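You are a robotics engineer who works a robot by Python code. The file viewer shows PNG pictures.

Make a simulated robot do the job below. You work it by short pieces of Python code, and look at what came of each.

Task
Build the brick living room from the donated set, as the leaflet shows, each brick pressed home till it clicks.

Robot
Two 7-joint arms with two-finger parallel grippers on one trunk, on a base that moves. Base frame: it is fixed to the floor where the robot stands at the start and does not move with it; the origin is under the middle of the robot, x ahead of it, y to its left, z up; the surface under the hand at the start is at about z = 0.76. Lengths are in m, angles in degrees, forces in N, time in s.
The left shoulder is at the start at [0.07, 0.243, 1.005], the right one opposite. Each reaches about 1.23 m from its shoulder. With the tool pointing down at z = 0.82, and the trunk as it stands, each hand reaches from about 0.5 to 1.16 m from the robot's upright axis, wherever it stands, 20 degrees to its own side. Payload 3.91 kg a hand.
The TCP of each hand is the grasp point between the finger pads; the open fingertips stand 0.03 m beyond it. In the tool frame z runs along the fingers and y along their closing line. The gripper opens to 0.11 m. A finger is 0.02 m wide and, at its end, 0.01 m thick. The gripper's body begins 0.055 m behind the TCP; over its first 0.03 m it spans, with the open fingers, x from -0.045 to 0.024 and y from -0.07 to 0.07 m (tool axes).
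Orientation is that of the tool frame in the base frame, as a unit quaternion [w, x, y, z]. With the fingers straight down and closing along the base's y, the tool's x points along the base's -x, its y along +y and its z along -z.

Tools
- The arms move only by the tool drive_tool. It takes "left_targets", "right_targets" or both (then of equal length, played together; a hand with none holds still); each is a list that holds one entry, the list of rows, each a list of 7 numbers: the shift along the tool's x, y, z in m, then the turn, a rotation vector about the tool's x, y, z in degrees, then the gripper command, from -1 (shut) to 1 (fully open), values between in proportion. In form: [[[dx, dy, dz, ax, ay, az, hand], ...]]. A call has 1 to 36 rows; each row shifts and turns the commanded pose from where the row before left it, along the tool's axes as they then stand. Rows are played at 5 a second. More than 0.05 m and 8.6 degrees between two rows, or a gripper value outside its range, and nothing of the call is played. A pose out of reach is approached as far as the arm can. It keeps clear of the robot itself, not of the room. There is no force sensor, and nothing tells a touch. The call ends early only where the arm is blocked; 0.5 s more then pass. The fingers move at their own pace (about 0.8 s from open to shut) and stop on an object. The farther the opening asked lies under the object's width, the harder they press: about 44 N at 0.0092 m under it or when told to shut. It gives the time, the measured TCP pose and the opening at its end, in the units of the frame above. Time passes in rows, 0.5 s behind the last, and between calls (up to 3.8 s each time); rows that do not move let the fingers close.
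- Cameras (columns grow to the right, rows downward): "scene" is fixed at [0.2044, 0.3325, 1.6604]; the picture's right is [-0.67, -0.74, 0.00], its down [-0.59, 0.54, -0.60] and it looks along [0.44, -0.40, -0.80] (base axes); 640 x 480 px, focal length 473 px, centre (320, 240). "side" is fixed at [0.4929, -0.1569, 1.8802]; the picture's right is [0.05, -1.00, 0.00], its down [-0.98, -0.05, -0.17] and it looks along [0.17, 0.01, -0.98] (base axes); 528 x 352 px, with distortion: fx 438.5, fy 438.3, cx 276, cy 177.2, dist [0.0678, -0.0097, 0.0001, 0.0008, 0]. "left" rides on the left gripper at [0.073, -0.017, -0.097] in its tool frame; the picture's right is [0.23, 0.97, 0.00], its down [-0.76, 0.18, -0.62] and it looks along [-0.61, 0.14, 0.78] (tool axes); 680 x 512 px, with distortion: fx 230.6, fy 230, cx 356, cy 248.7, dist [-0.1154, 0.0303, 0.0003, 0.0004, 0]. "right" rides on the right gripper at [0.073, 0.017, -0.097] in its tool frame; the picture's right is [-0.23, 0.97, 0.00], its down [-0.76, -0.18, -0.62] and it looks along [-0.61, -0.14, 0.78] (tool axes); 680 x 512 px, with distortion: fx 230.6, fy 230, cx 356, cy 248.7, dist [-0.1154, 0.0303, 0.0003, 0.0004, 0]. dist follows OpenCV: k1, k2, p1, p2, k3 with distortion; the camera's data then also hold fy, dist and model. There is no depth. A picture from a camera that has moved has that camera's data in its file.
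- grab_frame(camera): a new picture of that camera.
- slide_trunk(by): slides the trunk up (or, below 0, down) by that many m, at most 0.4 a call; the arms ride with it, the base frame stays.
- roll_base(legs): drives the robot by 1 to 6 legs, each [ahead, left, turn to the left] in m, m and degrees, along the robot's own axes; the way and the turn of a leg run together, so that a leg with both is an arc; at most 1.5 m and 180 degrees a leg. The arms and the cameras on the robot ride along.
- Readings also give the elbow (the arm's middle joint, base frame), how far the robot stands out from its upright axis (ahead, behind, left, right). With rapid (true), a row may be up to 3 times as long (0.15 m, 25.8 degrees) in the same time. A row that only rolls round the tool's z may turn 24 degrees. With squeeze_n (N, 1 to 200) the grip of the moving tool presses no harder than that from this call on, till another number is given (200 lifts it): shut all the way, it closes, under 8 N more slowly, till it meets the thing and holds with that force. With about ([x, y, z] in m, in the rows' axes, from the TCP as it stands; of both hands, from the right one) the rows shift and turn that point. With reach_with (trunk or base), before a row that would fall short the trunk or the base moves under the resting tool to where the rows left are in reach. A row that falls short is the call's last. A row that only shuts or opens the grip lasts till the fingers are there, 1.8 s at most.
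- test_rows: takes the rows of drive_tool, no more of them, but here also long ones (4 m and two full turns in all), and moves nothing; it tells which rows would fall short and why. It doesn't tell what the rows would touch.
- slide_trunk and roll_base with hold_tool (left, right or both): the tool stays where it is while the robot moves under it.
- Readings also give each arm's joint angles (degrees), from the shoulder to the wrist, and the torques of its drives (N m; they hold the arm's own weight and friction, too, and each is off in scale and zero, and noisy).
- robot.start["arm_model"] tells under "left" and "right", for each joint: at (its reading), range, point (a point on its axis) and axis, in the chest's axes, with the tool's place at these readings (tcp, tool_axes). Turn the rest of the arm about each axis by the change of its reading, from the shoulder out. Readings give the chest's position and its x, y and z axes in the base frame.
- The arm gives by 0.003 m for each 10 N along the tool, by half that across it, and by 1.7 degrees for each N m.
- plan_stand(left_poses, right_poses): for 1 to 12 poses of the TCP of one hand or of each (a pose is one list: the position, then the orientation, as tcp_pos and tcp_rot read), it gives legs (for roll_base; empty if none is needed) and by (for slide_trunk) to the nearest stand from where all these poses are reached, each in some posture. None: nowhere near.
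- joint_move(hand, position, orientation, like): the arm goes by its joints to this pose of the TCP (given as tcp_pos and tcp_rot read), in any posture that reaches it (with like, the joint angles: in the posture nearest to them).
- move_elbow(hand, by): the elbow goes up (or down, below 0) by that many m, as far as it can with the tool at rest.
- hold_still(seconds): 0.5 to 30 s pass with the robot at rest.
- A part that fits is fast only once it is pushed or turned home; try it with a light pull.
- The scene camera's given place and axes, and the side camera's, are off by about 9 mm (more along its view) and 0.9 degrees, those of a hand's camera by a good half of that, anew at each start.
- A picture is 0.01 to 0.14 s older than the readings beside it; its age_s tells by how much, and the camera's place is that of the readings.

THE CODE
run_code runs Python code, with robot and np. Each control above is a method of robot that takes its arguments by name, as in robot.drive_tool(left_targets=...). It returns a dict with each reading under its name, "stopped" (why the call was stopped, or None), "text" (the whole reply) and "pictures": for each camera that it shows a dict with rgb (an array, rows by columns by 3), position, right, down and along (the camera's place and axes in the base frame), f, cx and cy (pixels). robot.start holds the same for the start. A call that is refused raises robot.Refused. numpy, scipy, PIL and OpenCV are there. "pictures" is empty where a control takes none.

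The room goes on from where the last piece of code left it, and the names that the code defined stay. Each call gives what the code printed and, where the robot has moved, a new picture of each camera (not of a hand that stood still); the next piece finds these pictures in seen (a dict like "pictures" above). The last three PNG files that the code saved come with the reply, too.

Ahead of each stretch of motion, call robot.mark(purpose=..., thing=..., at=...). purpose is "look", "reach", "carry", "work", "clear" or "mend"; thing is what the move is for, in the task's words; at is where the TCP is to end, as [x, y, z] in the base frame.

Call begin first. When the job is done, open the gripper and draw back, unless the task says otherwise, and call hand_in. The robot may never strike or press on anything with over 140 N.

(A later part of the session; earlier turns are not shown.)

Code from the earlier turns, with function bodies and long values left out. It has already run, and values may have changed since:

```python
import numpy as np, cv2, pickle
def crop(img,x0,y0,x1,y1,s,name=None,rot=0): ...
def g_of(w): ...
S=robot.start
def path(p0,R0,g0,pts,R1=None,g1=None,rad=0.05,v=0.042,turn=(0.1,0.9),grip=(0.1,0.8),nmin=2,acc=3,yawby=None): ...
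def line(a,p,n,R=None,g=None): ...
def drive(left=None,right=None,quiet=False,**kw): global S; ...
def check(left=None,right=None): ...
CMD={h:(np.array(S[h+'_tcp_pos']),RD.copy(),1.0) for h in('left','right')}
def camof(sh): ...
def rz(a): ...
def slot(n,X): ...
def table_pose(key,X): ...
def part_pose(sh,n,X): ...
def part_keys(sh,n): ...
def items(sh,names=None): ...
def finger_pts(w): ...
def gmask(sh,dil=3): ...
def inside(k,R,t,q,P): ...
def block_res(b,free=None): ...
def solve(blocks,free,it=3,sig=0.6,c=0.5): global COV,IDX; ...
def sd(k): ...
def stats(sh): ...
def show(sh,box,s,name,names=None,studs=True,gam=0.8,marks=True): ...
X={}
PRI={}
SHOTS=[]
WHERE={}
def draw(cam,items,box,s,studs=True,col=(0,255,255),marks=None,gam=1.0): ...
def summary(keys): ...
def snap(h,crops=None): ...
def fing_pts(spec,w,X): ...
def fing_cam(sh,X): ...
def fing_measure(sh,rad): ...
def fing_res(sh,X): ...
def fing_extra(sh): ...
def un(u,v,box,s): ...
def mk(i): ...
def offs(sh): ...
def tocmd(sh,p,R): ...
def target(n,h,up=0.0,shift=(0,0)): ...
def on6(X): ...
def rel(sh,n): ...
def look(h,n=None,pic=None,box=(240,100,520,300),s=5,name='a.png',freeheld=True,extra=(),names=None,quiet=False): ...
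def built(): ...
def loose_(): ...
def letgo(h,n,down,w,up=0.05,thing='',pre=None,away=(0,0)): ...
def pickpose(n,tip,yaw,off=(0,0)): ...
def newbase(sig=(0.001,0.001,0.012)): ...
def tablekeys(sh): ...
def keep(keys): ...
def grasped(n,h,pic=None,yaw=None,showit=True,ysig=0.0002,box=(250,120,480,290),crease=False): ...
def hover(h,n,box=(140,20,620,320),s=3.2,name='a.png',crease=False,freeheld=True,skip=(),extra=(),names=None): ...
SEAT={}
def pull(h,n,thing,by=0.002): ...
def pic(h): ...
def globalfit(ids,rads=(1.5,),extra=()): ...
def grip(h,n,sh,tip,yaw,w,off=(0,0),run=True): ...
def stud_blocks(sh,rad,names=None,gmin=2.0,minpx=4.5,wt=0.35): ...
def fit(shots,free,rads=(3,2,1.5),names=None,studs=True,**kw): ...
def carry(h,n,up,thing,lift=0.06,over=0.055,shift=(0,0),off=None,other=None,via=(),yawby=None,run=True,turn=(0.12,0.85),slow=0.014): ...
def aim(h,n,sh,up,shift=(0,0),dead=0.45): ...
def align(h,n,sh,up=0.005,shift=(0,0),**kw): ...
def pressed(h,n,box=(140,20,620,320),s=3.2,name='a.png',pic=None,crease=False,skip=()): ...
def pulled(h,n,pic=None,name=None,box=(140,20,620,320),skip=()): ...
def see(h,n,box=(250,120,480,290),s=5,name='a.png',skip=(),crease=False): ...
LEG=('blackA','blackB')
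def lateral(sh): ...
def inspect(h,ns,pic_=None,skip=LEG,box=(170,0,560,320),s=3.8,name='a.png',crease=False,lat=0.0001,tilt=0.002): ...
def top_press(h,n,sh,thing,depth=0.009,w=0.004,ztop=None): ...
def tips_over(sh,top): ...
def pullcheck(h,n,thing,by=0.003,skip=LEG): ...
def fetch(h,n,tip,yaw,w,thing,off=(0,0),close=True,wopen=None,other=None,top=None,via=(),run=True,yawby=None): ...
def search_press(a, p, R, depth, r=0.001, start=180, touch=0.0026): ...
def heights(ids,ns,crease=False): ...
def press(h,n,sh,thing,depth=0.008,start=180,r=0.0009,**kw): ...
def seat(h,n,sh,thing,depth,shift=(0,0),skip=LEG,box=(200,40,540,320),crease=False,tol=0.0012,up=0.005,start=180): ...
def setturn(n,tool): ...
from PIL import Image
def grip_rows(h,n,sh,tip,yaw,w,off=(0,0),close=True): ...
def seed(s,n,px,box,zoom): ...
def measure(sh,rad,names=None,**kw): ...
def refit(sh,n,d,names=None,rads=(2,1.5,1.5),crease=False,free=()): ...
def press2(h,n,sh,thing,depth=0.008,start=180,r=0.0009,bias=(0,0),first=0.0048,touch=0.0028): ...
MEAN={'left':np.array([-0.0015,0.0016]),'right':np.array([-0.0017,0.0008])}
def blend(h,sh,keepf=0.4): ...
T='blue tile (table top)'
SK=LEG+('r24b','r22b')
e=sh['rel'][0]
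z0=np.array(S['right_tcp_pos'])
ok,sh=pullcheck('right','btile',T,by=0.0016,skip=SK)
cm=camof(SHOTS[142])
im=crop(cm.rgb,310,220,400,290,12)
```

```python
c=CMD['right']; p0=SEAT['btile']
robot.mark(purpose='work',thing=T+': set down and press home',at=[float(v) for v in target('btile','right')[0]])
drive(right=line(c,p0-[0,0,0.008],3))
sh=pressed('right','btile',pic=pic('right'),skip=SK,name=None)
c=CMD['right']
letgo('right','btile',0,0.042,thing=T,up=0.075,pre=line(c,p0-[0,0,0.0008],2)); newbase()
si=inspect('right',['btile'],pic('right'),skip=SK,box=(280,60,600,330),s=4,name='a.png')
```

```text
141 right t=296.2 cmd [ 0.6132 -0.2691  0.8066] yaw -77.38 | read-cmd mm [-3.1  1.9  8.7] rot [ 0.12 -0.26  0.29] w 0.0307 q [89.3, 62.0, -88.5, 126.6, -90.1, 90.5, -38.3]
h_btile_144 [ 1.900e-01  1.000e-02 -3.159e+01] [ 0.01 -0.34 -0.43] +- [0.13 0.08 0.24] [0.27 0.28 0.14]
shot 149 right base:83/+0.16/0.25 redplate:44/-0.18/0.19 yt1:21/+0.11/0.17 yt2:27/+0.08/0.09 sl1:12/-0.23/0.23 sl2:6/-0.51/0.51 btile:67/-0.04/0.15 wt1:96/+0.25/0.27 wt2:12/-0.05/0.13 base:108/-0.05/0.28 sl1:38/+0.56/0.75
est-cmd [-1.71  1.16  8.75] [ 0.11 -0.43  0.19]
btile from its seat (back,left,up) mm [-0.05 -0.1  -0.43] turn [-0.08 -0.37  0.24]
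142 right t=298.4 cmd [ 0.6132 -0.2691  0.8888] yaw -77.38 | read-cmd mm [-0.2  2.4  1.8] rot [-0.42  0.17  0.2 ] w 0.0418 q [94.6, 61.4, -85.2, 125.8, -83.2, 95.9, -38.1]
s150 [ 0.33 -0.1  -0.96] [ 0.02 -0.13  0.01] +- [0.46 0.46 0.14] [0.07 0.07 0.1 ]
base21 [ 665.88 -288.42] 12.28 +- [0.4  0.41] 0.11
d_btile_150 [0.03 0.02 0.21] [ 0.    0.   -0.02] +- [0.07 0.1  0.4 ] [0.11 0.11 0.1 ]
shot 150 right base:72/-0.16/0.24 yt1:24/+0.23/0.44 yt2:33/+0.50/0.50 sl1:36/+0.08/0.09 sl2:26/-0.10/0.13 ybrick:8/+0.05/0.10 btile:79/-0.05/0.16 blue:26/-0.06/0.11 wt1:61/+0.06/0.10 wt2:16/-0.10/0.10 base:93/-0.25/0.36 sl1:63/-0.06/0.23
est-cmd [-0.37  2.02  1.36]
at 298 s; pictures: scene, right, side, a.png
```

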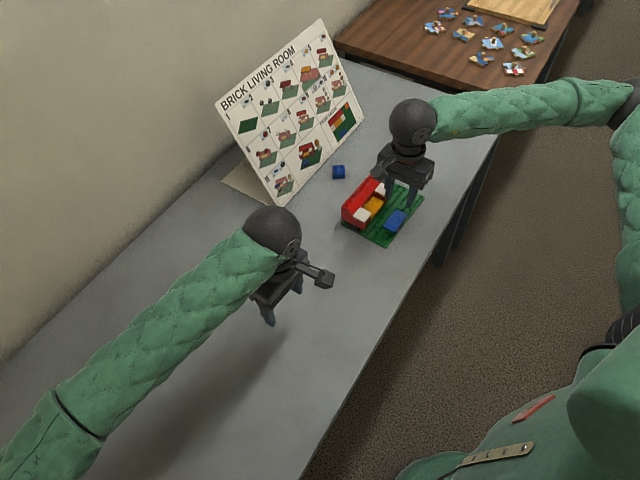

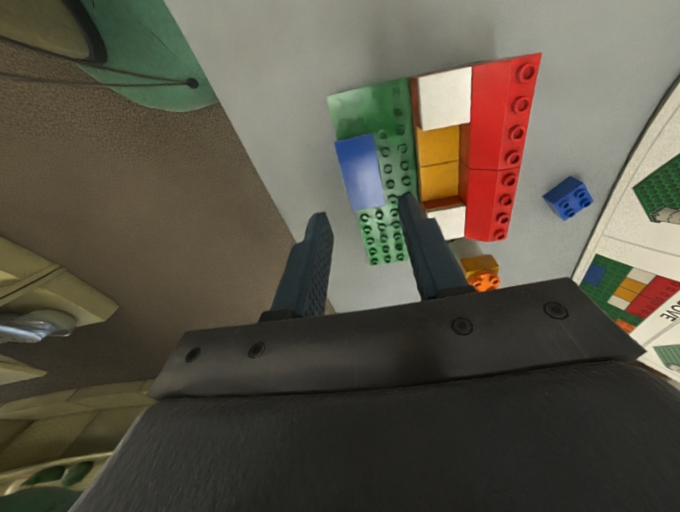

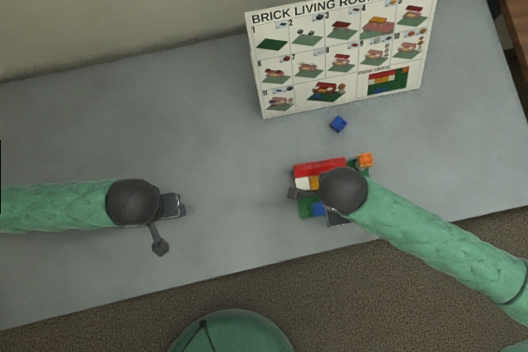

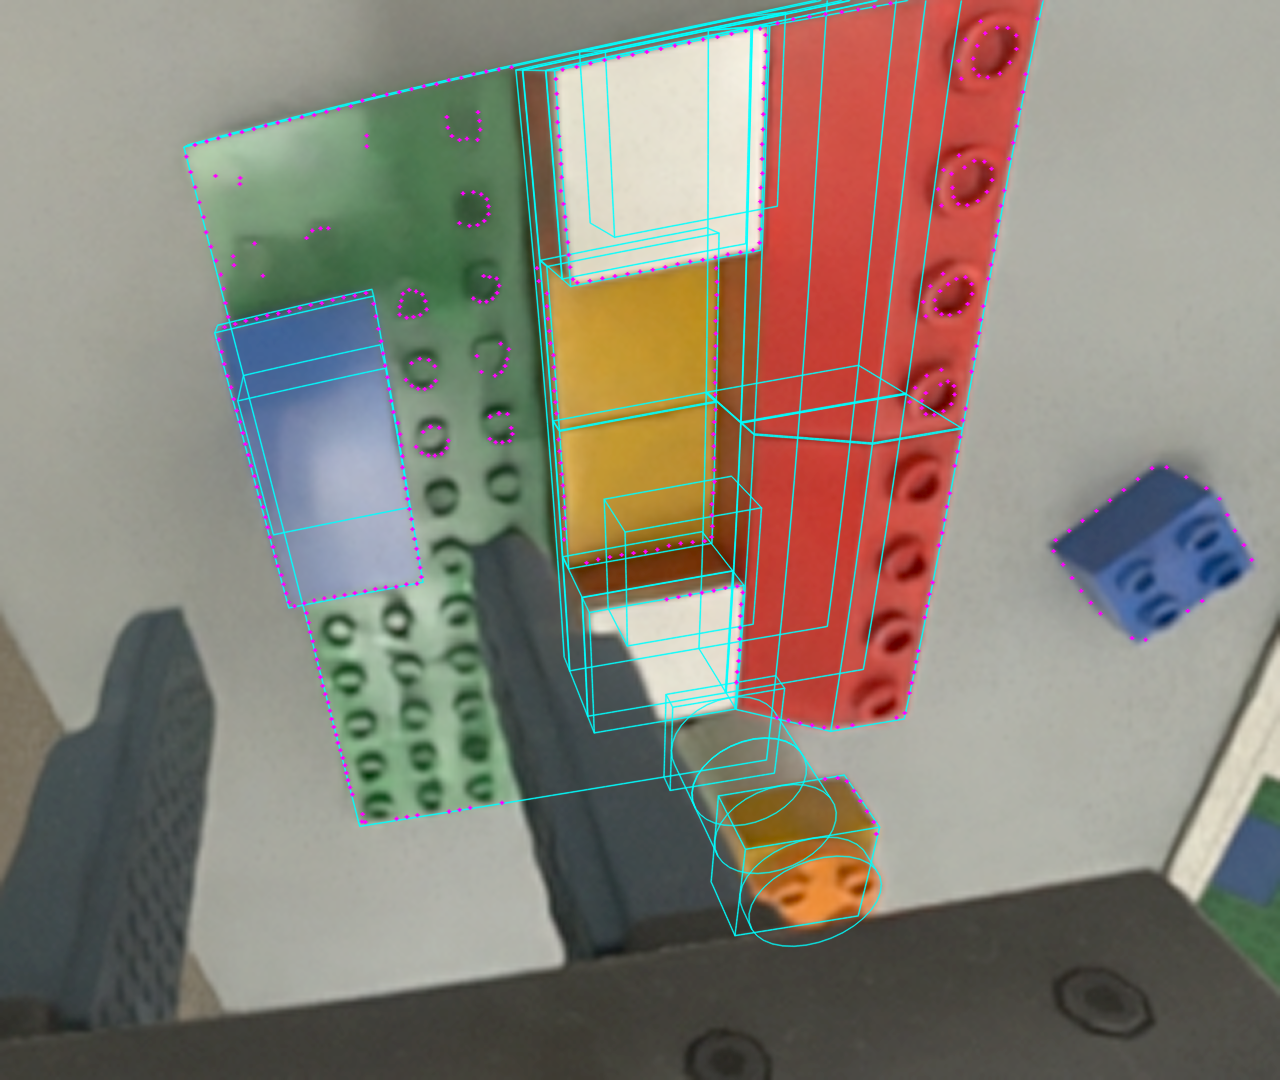

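```python
c=CMD['right']; pr=path(*c,[[0.54,-0.46,0.93]],None,g_of(0.07))
print(check(right=pr)); robot.mark(purpose='clear',thing='finished brick living room',at=[0.54,-0.46,0.93]); drive(right=pr)
ps_=pic('side'); pc_=pic('scene')
a=crop(ps_['rgb'],280,140,390,230,7); b=crop(pc_['rgb'],325,150,435,255,6)
H=max(a.shape[0],b.shape[0]); pad=lambda im:np.pad(im,((0,H-im.shape[0]),(0,0),(0,0)))
Image.fromarray(np.hstack([pad(a),pad(b)])).save('a.png')
c1=crop(ps_['rgb'],295,55,425,112,9); Image.fromarray(c1).save('b.png')
Image.fromarray(np.rot90(crop(camof(SHOTS[86]).rgb,30,280,180,370,7),2)).save('c.png')
print(WHERE, np.round(X['blue'],4))
```

```text
True
143 right t=300.9 cmd [ 0.54 -0.46  0.93] yaw -77.38 | read-cmd mm [-2.3  2.   2.3] rot [-0.26  0.19 -0.03] w 0.0699 q [94.7, 84.1, -79.7, 128.2, -80.4, 101.3, -57.5]
{'base': ('table', 'base21'), 'blackA': ('built',), 'blackB': ('built',), 'blackC': ('built',), 'redplate': ('built',), 'yt1': ('built',), 'yt2': ('built',), 'wt1': ('built',), 'wt2': ('built',), 'r24a': ('built',), 'r24b': ('built',), 'r22a': ('built',), 'r22b': ('built',), 'sl1': ('built',), 'sl2': ('built',), 'bplate': ('built',), 'wr1': ('built',), 'wr2': ('built',), 'ybrick': ('built',), 'orange': ('built',), 'btile': ('built',), 'blue': ('table', 'blue')} [ 0.8347 -0.2951 -0.6844]
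at 301 s; pictures: scene, right, side, a.png, b.png, c.png
```

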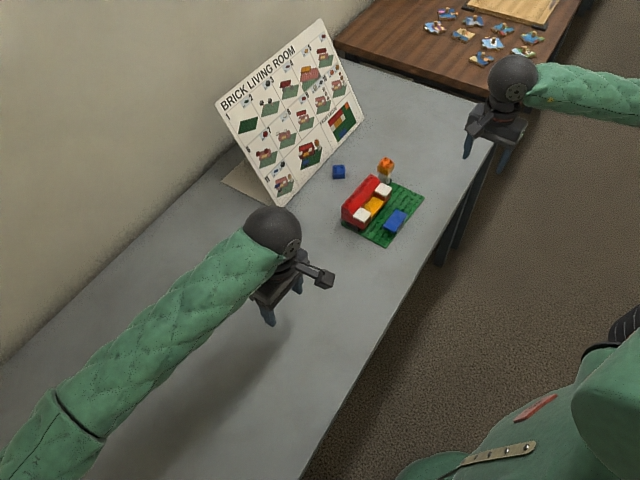

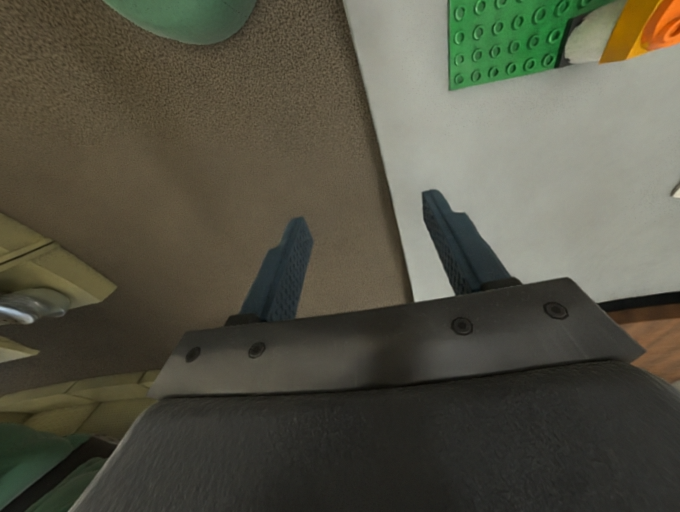

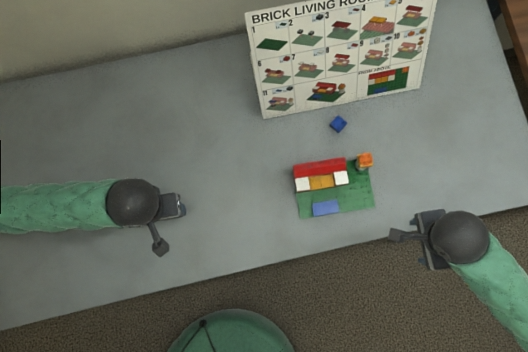

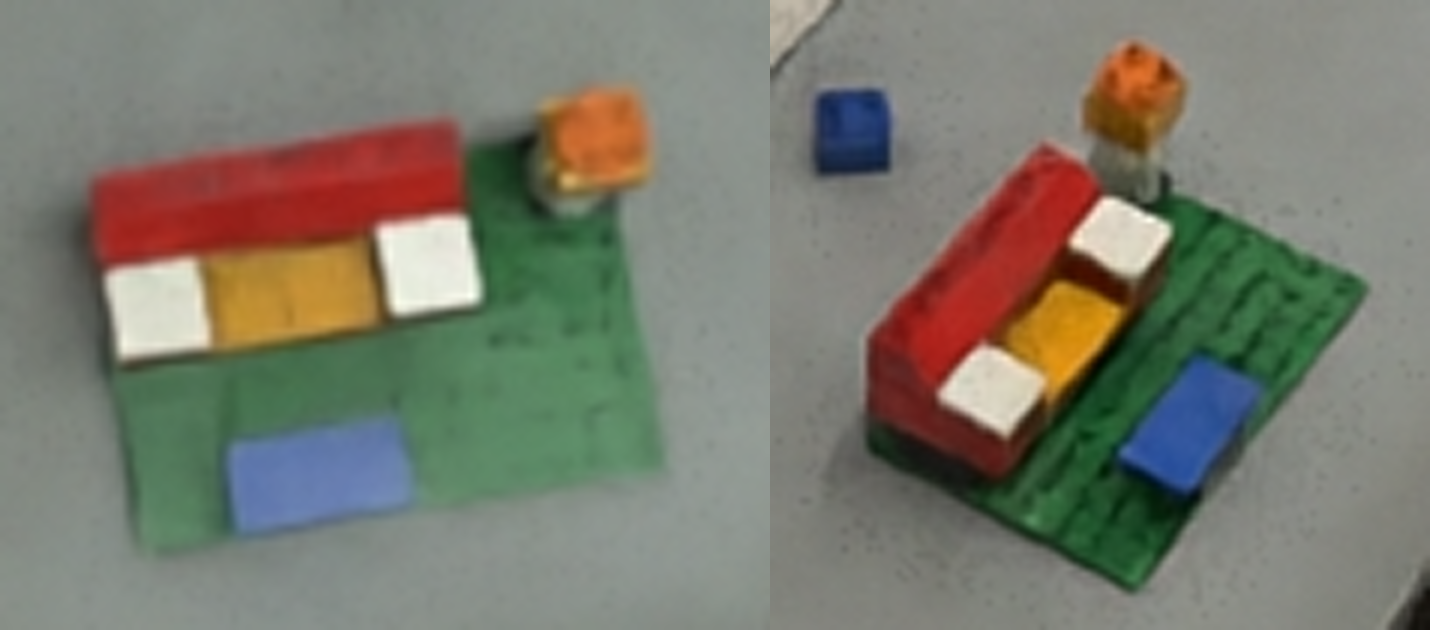

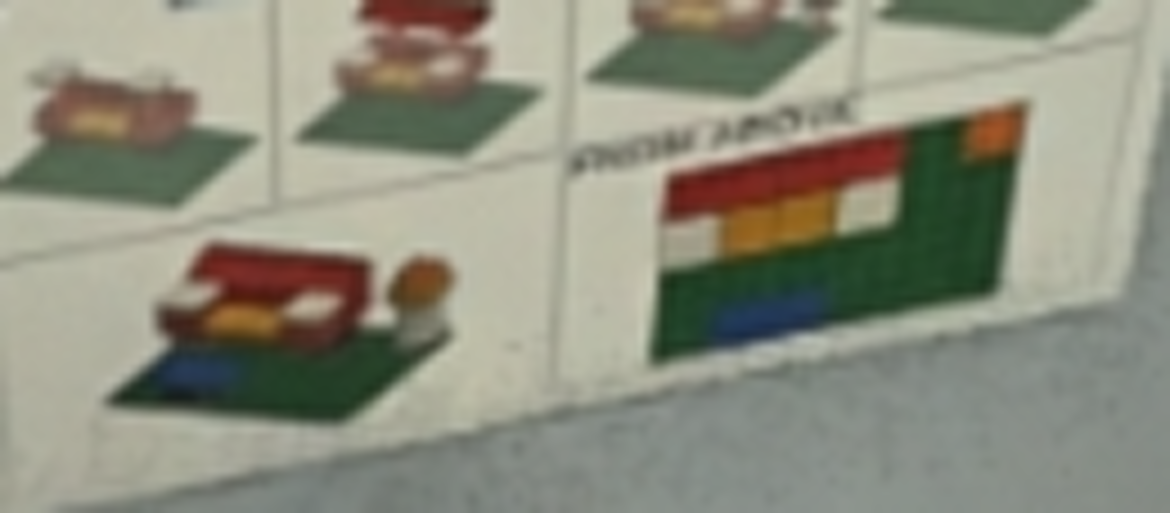

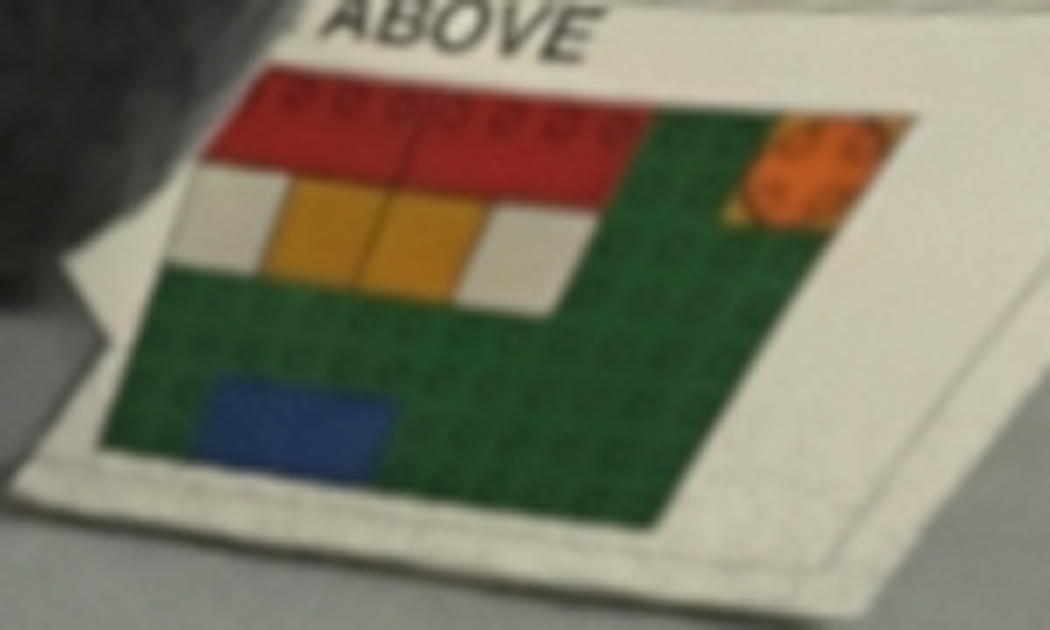

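```python
heights([120,124,126,130,133,136,142,145,146,150],['sl1','sl2','wt1','wt2','redplate','bplate','ybrick','orange','btile'])
```

```text
d_sl1 dz 0.11 +- 0.10 mm tilt [0.06 0.65] +- [0.14 0.22]
d_sl2 dz 0.20 +- 0.11 mm tilt [0.03 0.64] +- [0.16 0.2 ]
d_wt1 dz -0.11 +- 0.12 mm tilt [0.37 0.45] +- [0.23 0.2 ]
d_wt2 dz 0.06 +- 0.11 mm tilt [0.3  1.19] +- [0.31 0.37]
d_redplate dz -0.11 +- 0.39 mm tilt [-0.17 -0.  ] +- [0.32 0.57]
d_bplate dz -0.26 +- 0.29 mm tilt [-0.21  0.19] +- [0.55 0.52]
d_ybrick dz -0.15 +- 0.26 mm tilt [ 0.13 -0.39] +- [0.45 0.32]
d_orange dz -0.44 +- 0.39 mm tilt [-0.01 -0.02] +- [0.53 0.53]
d_btile dz 0.41 +- 0.41 mm tilt [0.1  0.15] +- [0.53 0.51]
at 301 s; pictures: none, as the robot has not moved
```

```python
def freefit(ids,ns,nm=None):
    shots=[SHOTS[i] for i in ids]; ks=[]; old=[(s_,dict(s_['where']),X['s%d'%s_['id']].copy()) for s_ in shots]
    for n in ns:
        k='f_'+n; X[k]=np.zeros(6); PRI[k]=(np.zeros(6),np.array([0.002,0.002,0.003,0.02,0.02,0.005])); ks.append(k)
        for s_ in shots:
            if s_['where'][n][0]=='built': s_['where'][n]=('built',k)
    nm=nm or [n for n,w in shots[-1]['where'].items() if w[0]=='built']+['base']
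    fit(shots,['s%d'%i for i in ids]+ks,rads=(1.5,1.5),names=nm); summary(ks)
    for s_,w,x in old: s_['where']=w; X['s%d'%s_['id']]=x
freefit([90,92,94,97,99,101,105,107,110,115,117,119,120,126,133,142,145,146,150],['sl1','sl2','wt1','wt2'],nm=['base','sl1','sl2','wt1','wt2','bplate'])
s=SHOTS[114]; show(s,(0,170,120,310),8,'a.png',names=['base','blackA','redplate','r22b','r24b','sl1'],studs=False,marks=False,gam=0.6)
s=SHOTS[96]; show(s,(0,130,180,290),6,'b.png',names=['base','blackA','redplate','r22b','r24b'],studs=False,marks=False,gam=0.6)
```

```text
f_sl1 [-0.29  0.03  0.52] [0.13 1.34 0.07] +- [0.16 0.08 0.17] [0.17 0.29 0.14]
f_sl2 [-0.07  0.09  0.14] [0.47 1.35 0.15] +- [0.08 0.06 0.1 ] [0.15 0.2  0.06]
f_wt1 [ 0.21 -0.06  0.  ] [ 0.18  0.38 -0.06] +- [0.06 0.06 0.09] [0.18 0.18 0.09]
f_wt2 [ 0.25  0.01 -0.15] [ 0.56 -0.26  0.24] +- [0.04 0.04 0.06] [0.19 0.15 0.06]
at 301 s; pictures: a.png, b.png
```

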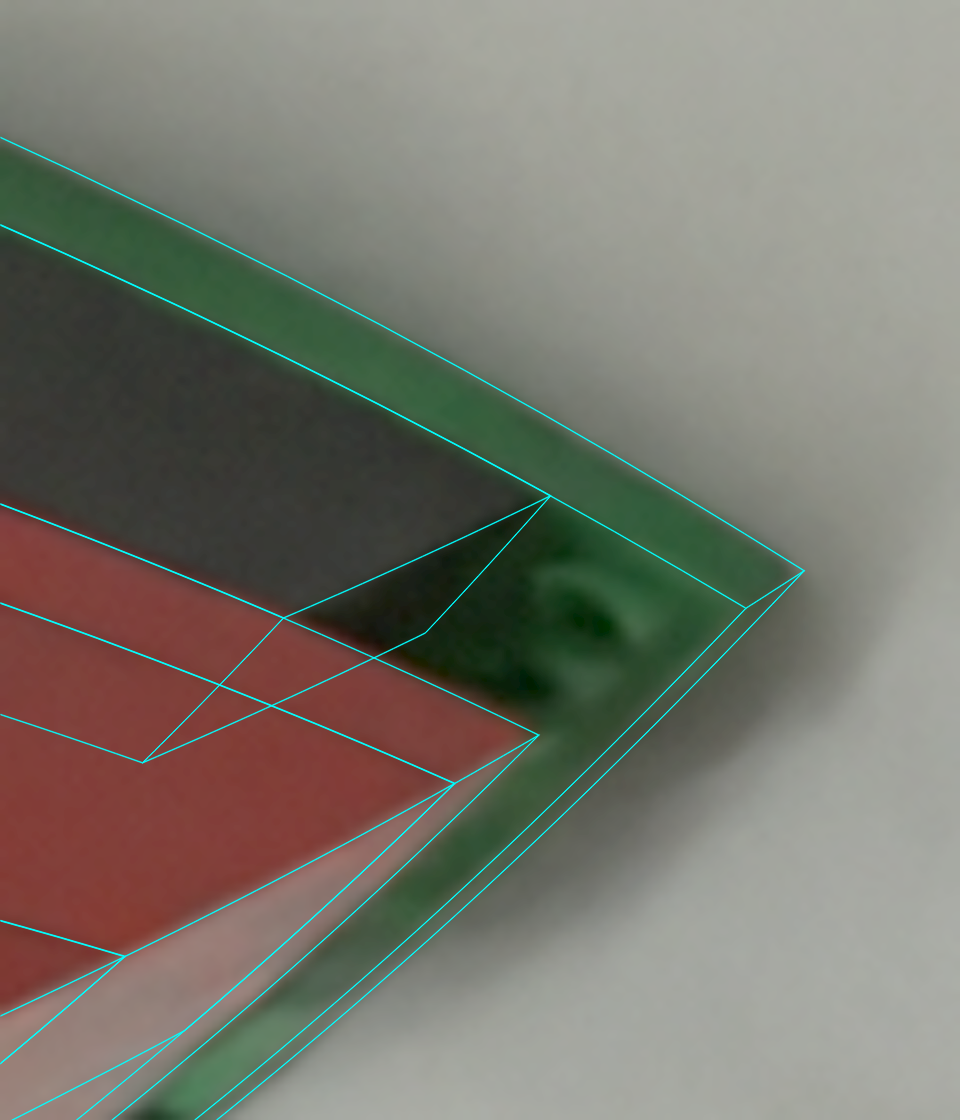

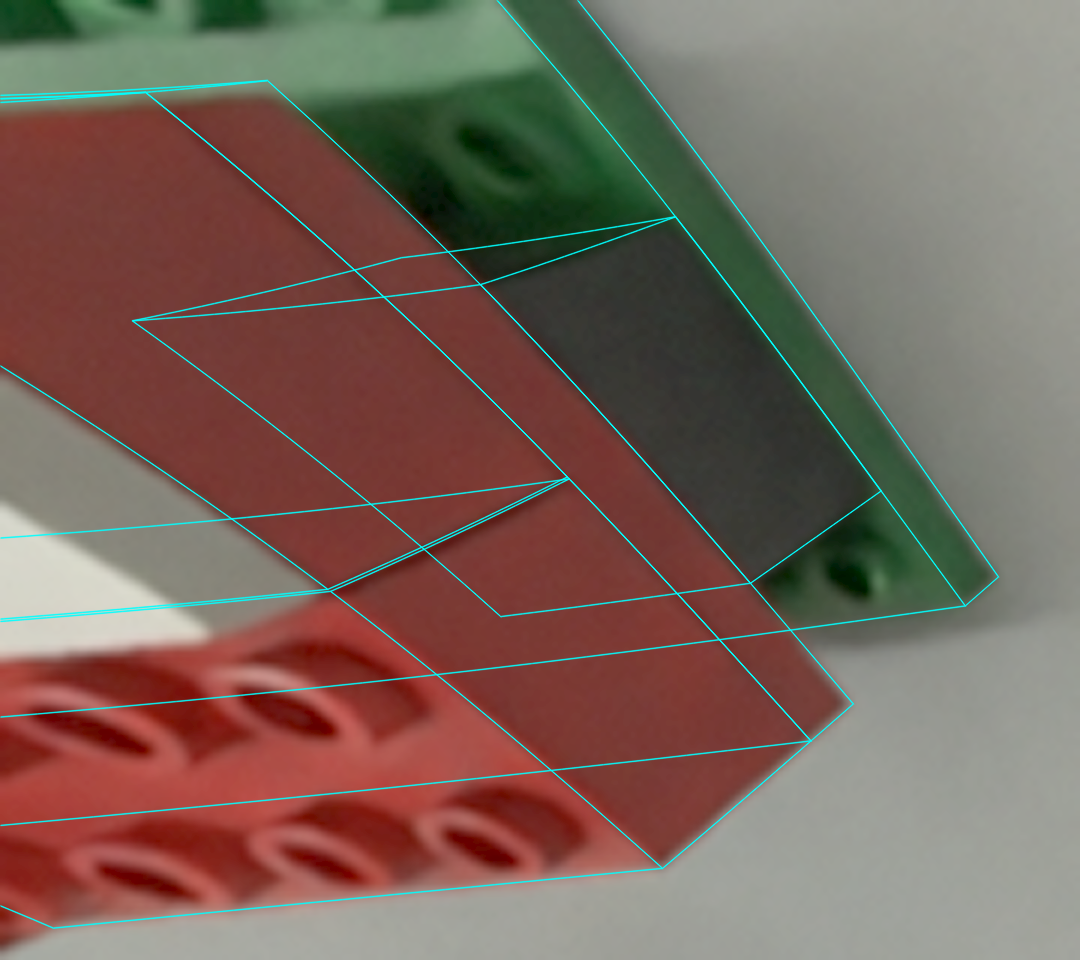

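```python
g=lambda im:(255*(im/255.)**0.6).astype(np.uint8)
Image.fromarray(g(crop(camof(SHOTS[112]).rgb,0,150,140,340,6))).save('a.png')
Image.fromarray(g(crop(camof(SHOTS[147]).rgb,490,140,620,290,7))).save('b.png')
Image.fromarray(g(crop(pic('left')['rgb'],0,60,130,210,7))).save('c.png')
```

```text
at 301 s; pictures: a.png, b.png, c.png
```

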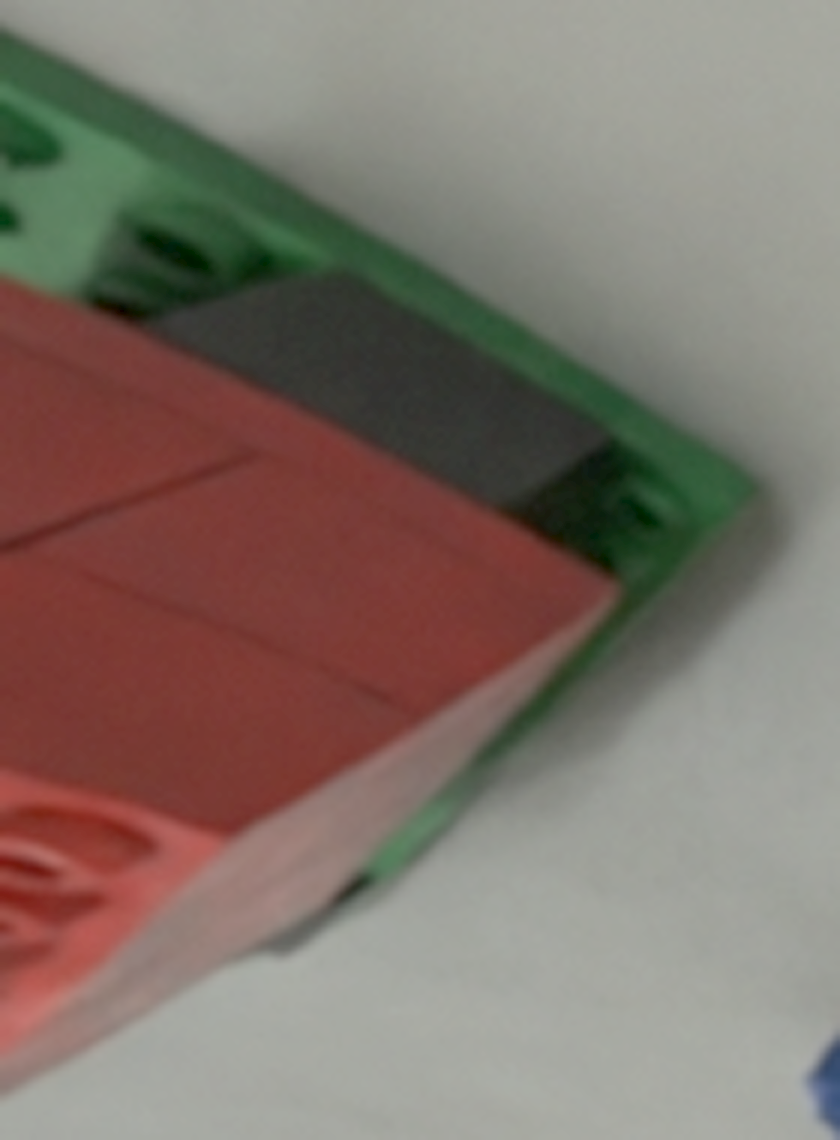

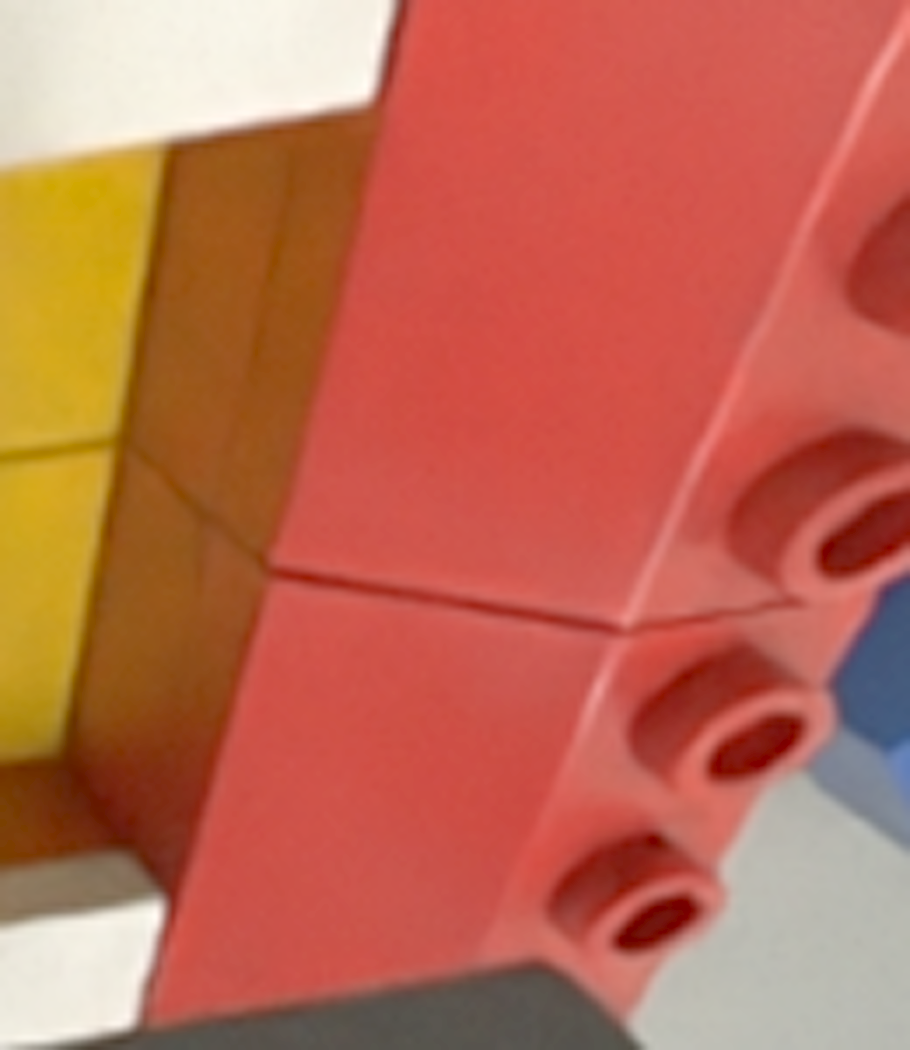

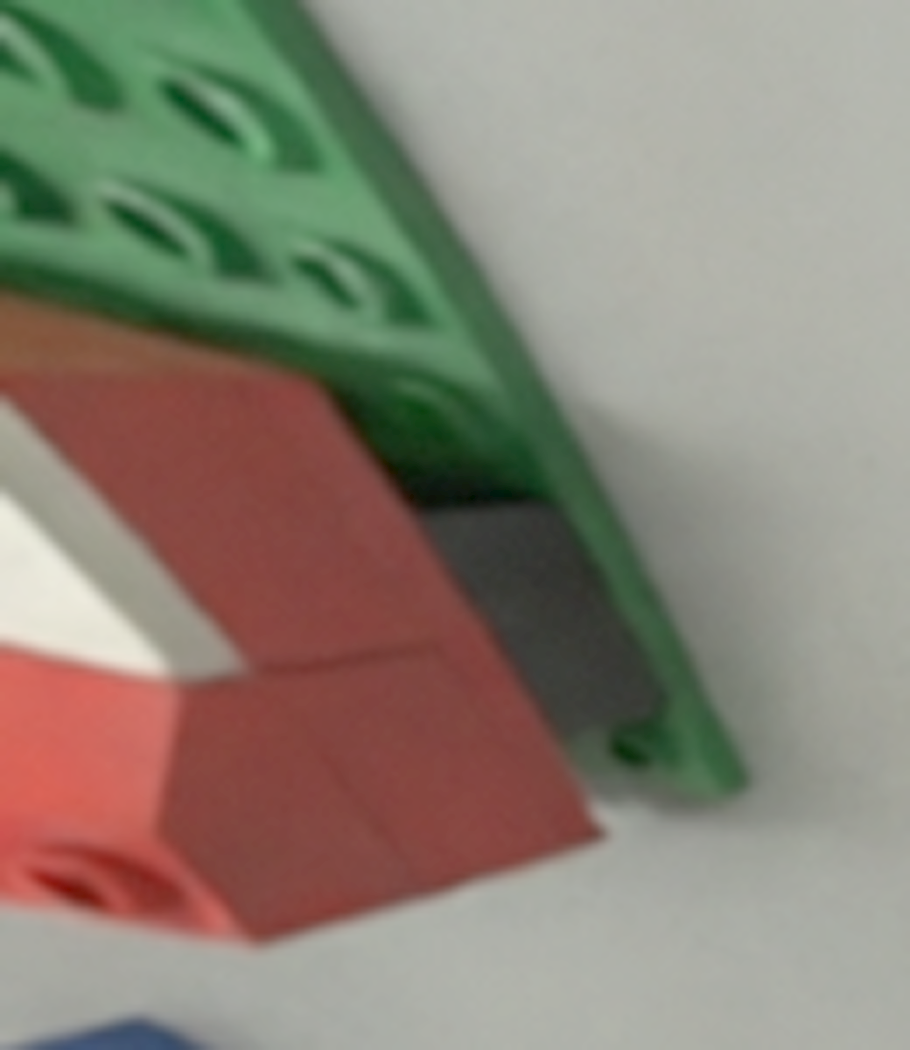

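Request:
hand_in()

```text
Handed in.
```

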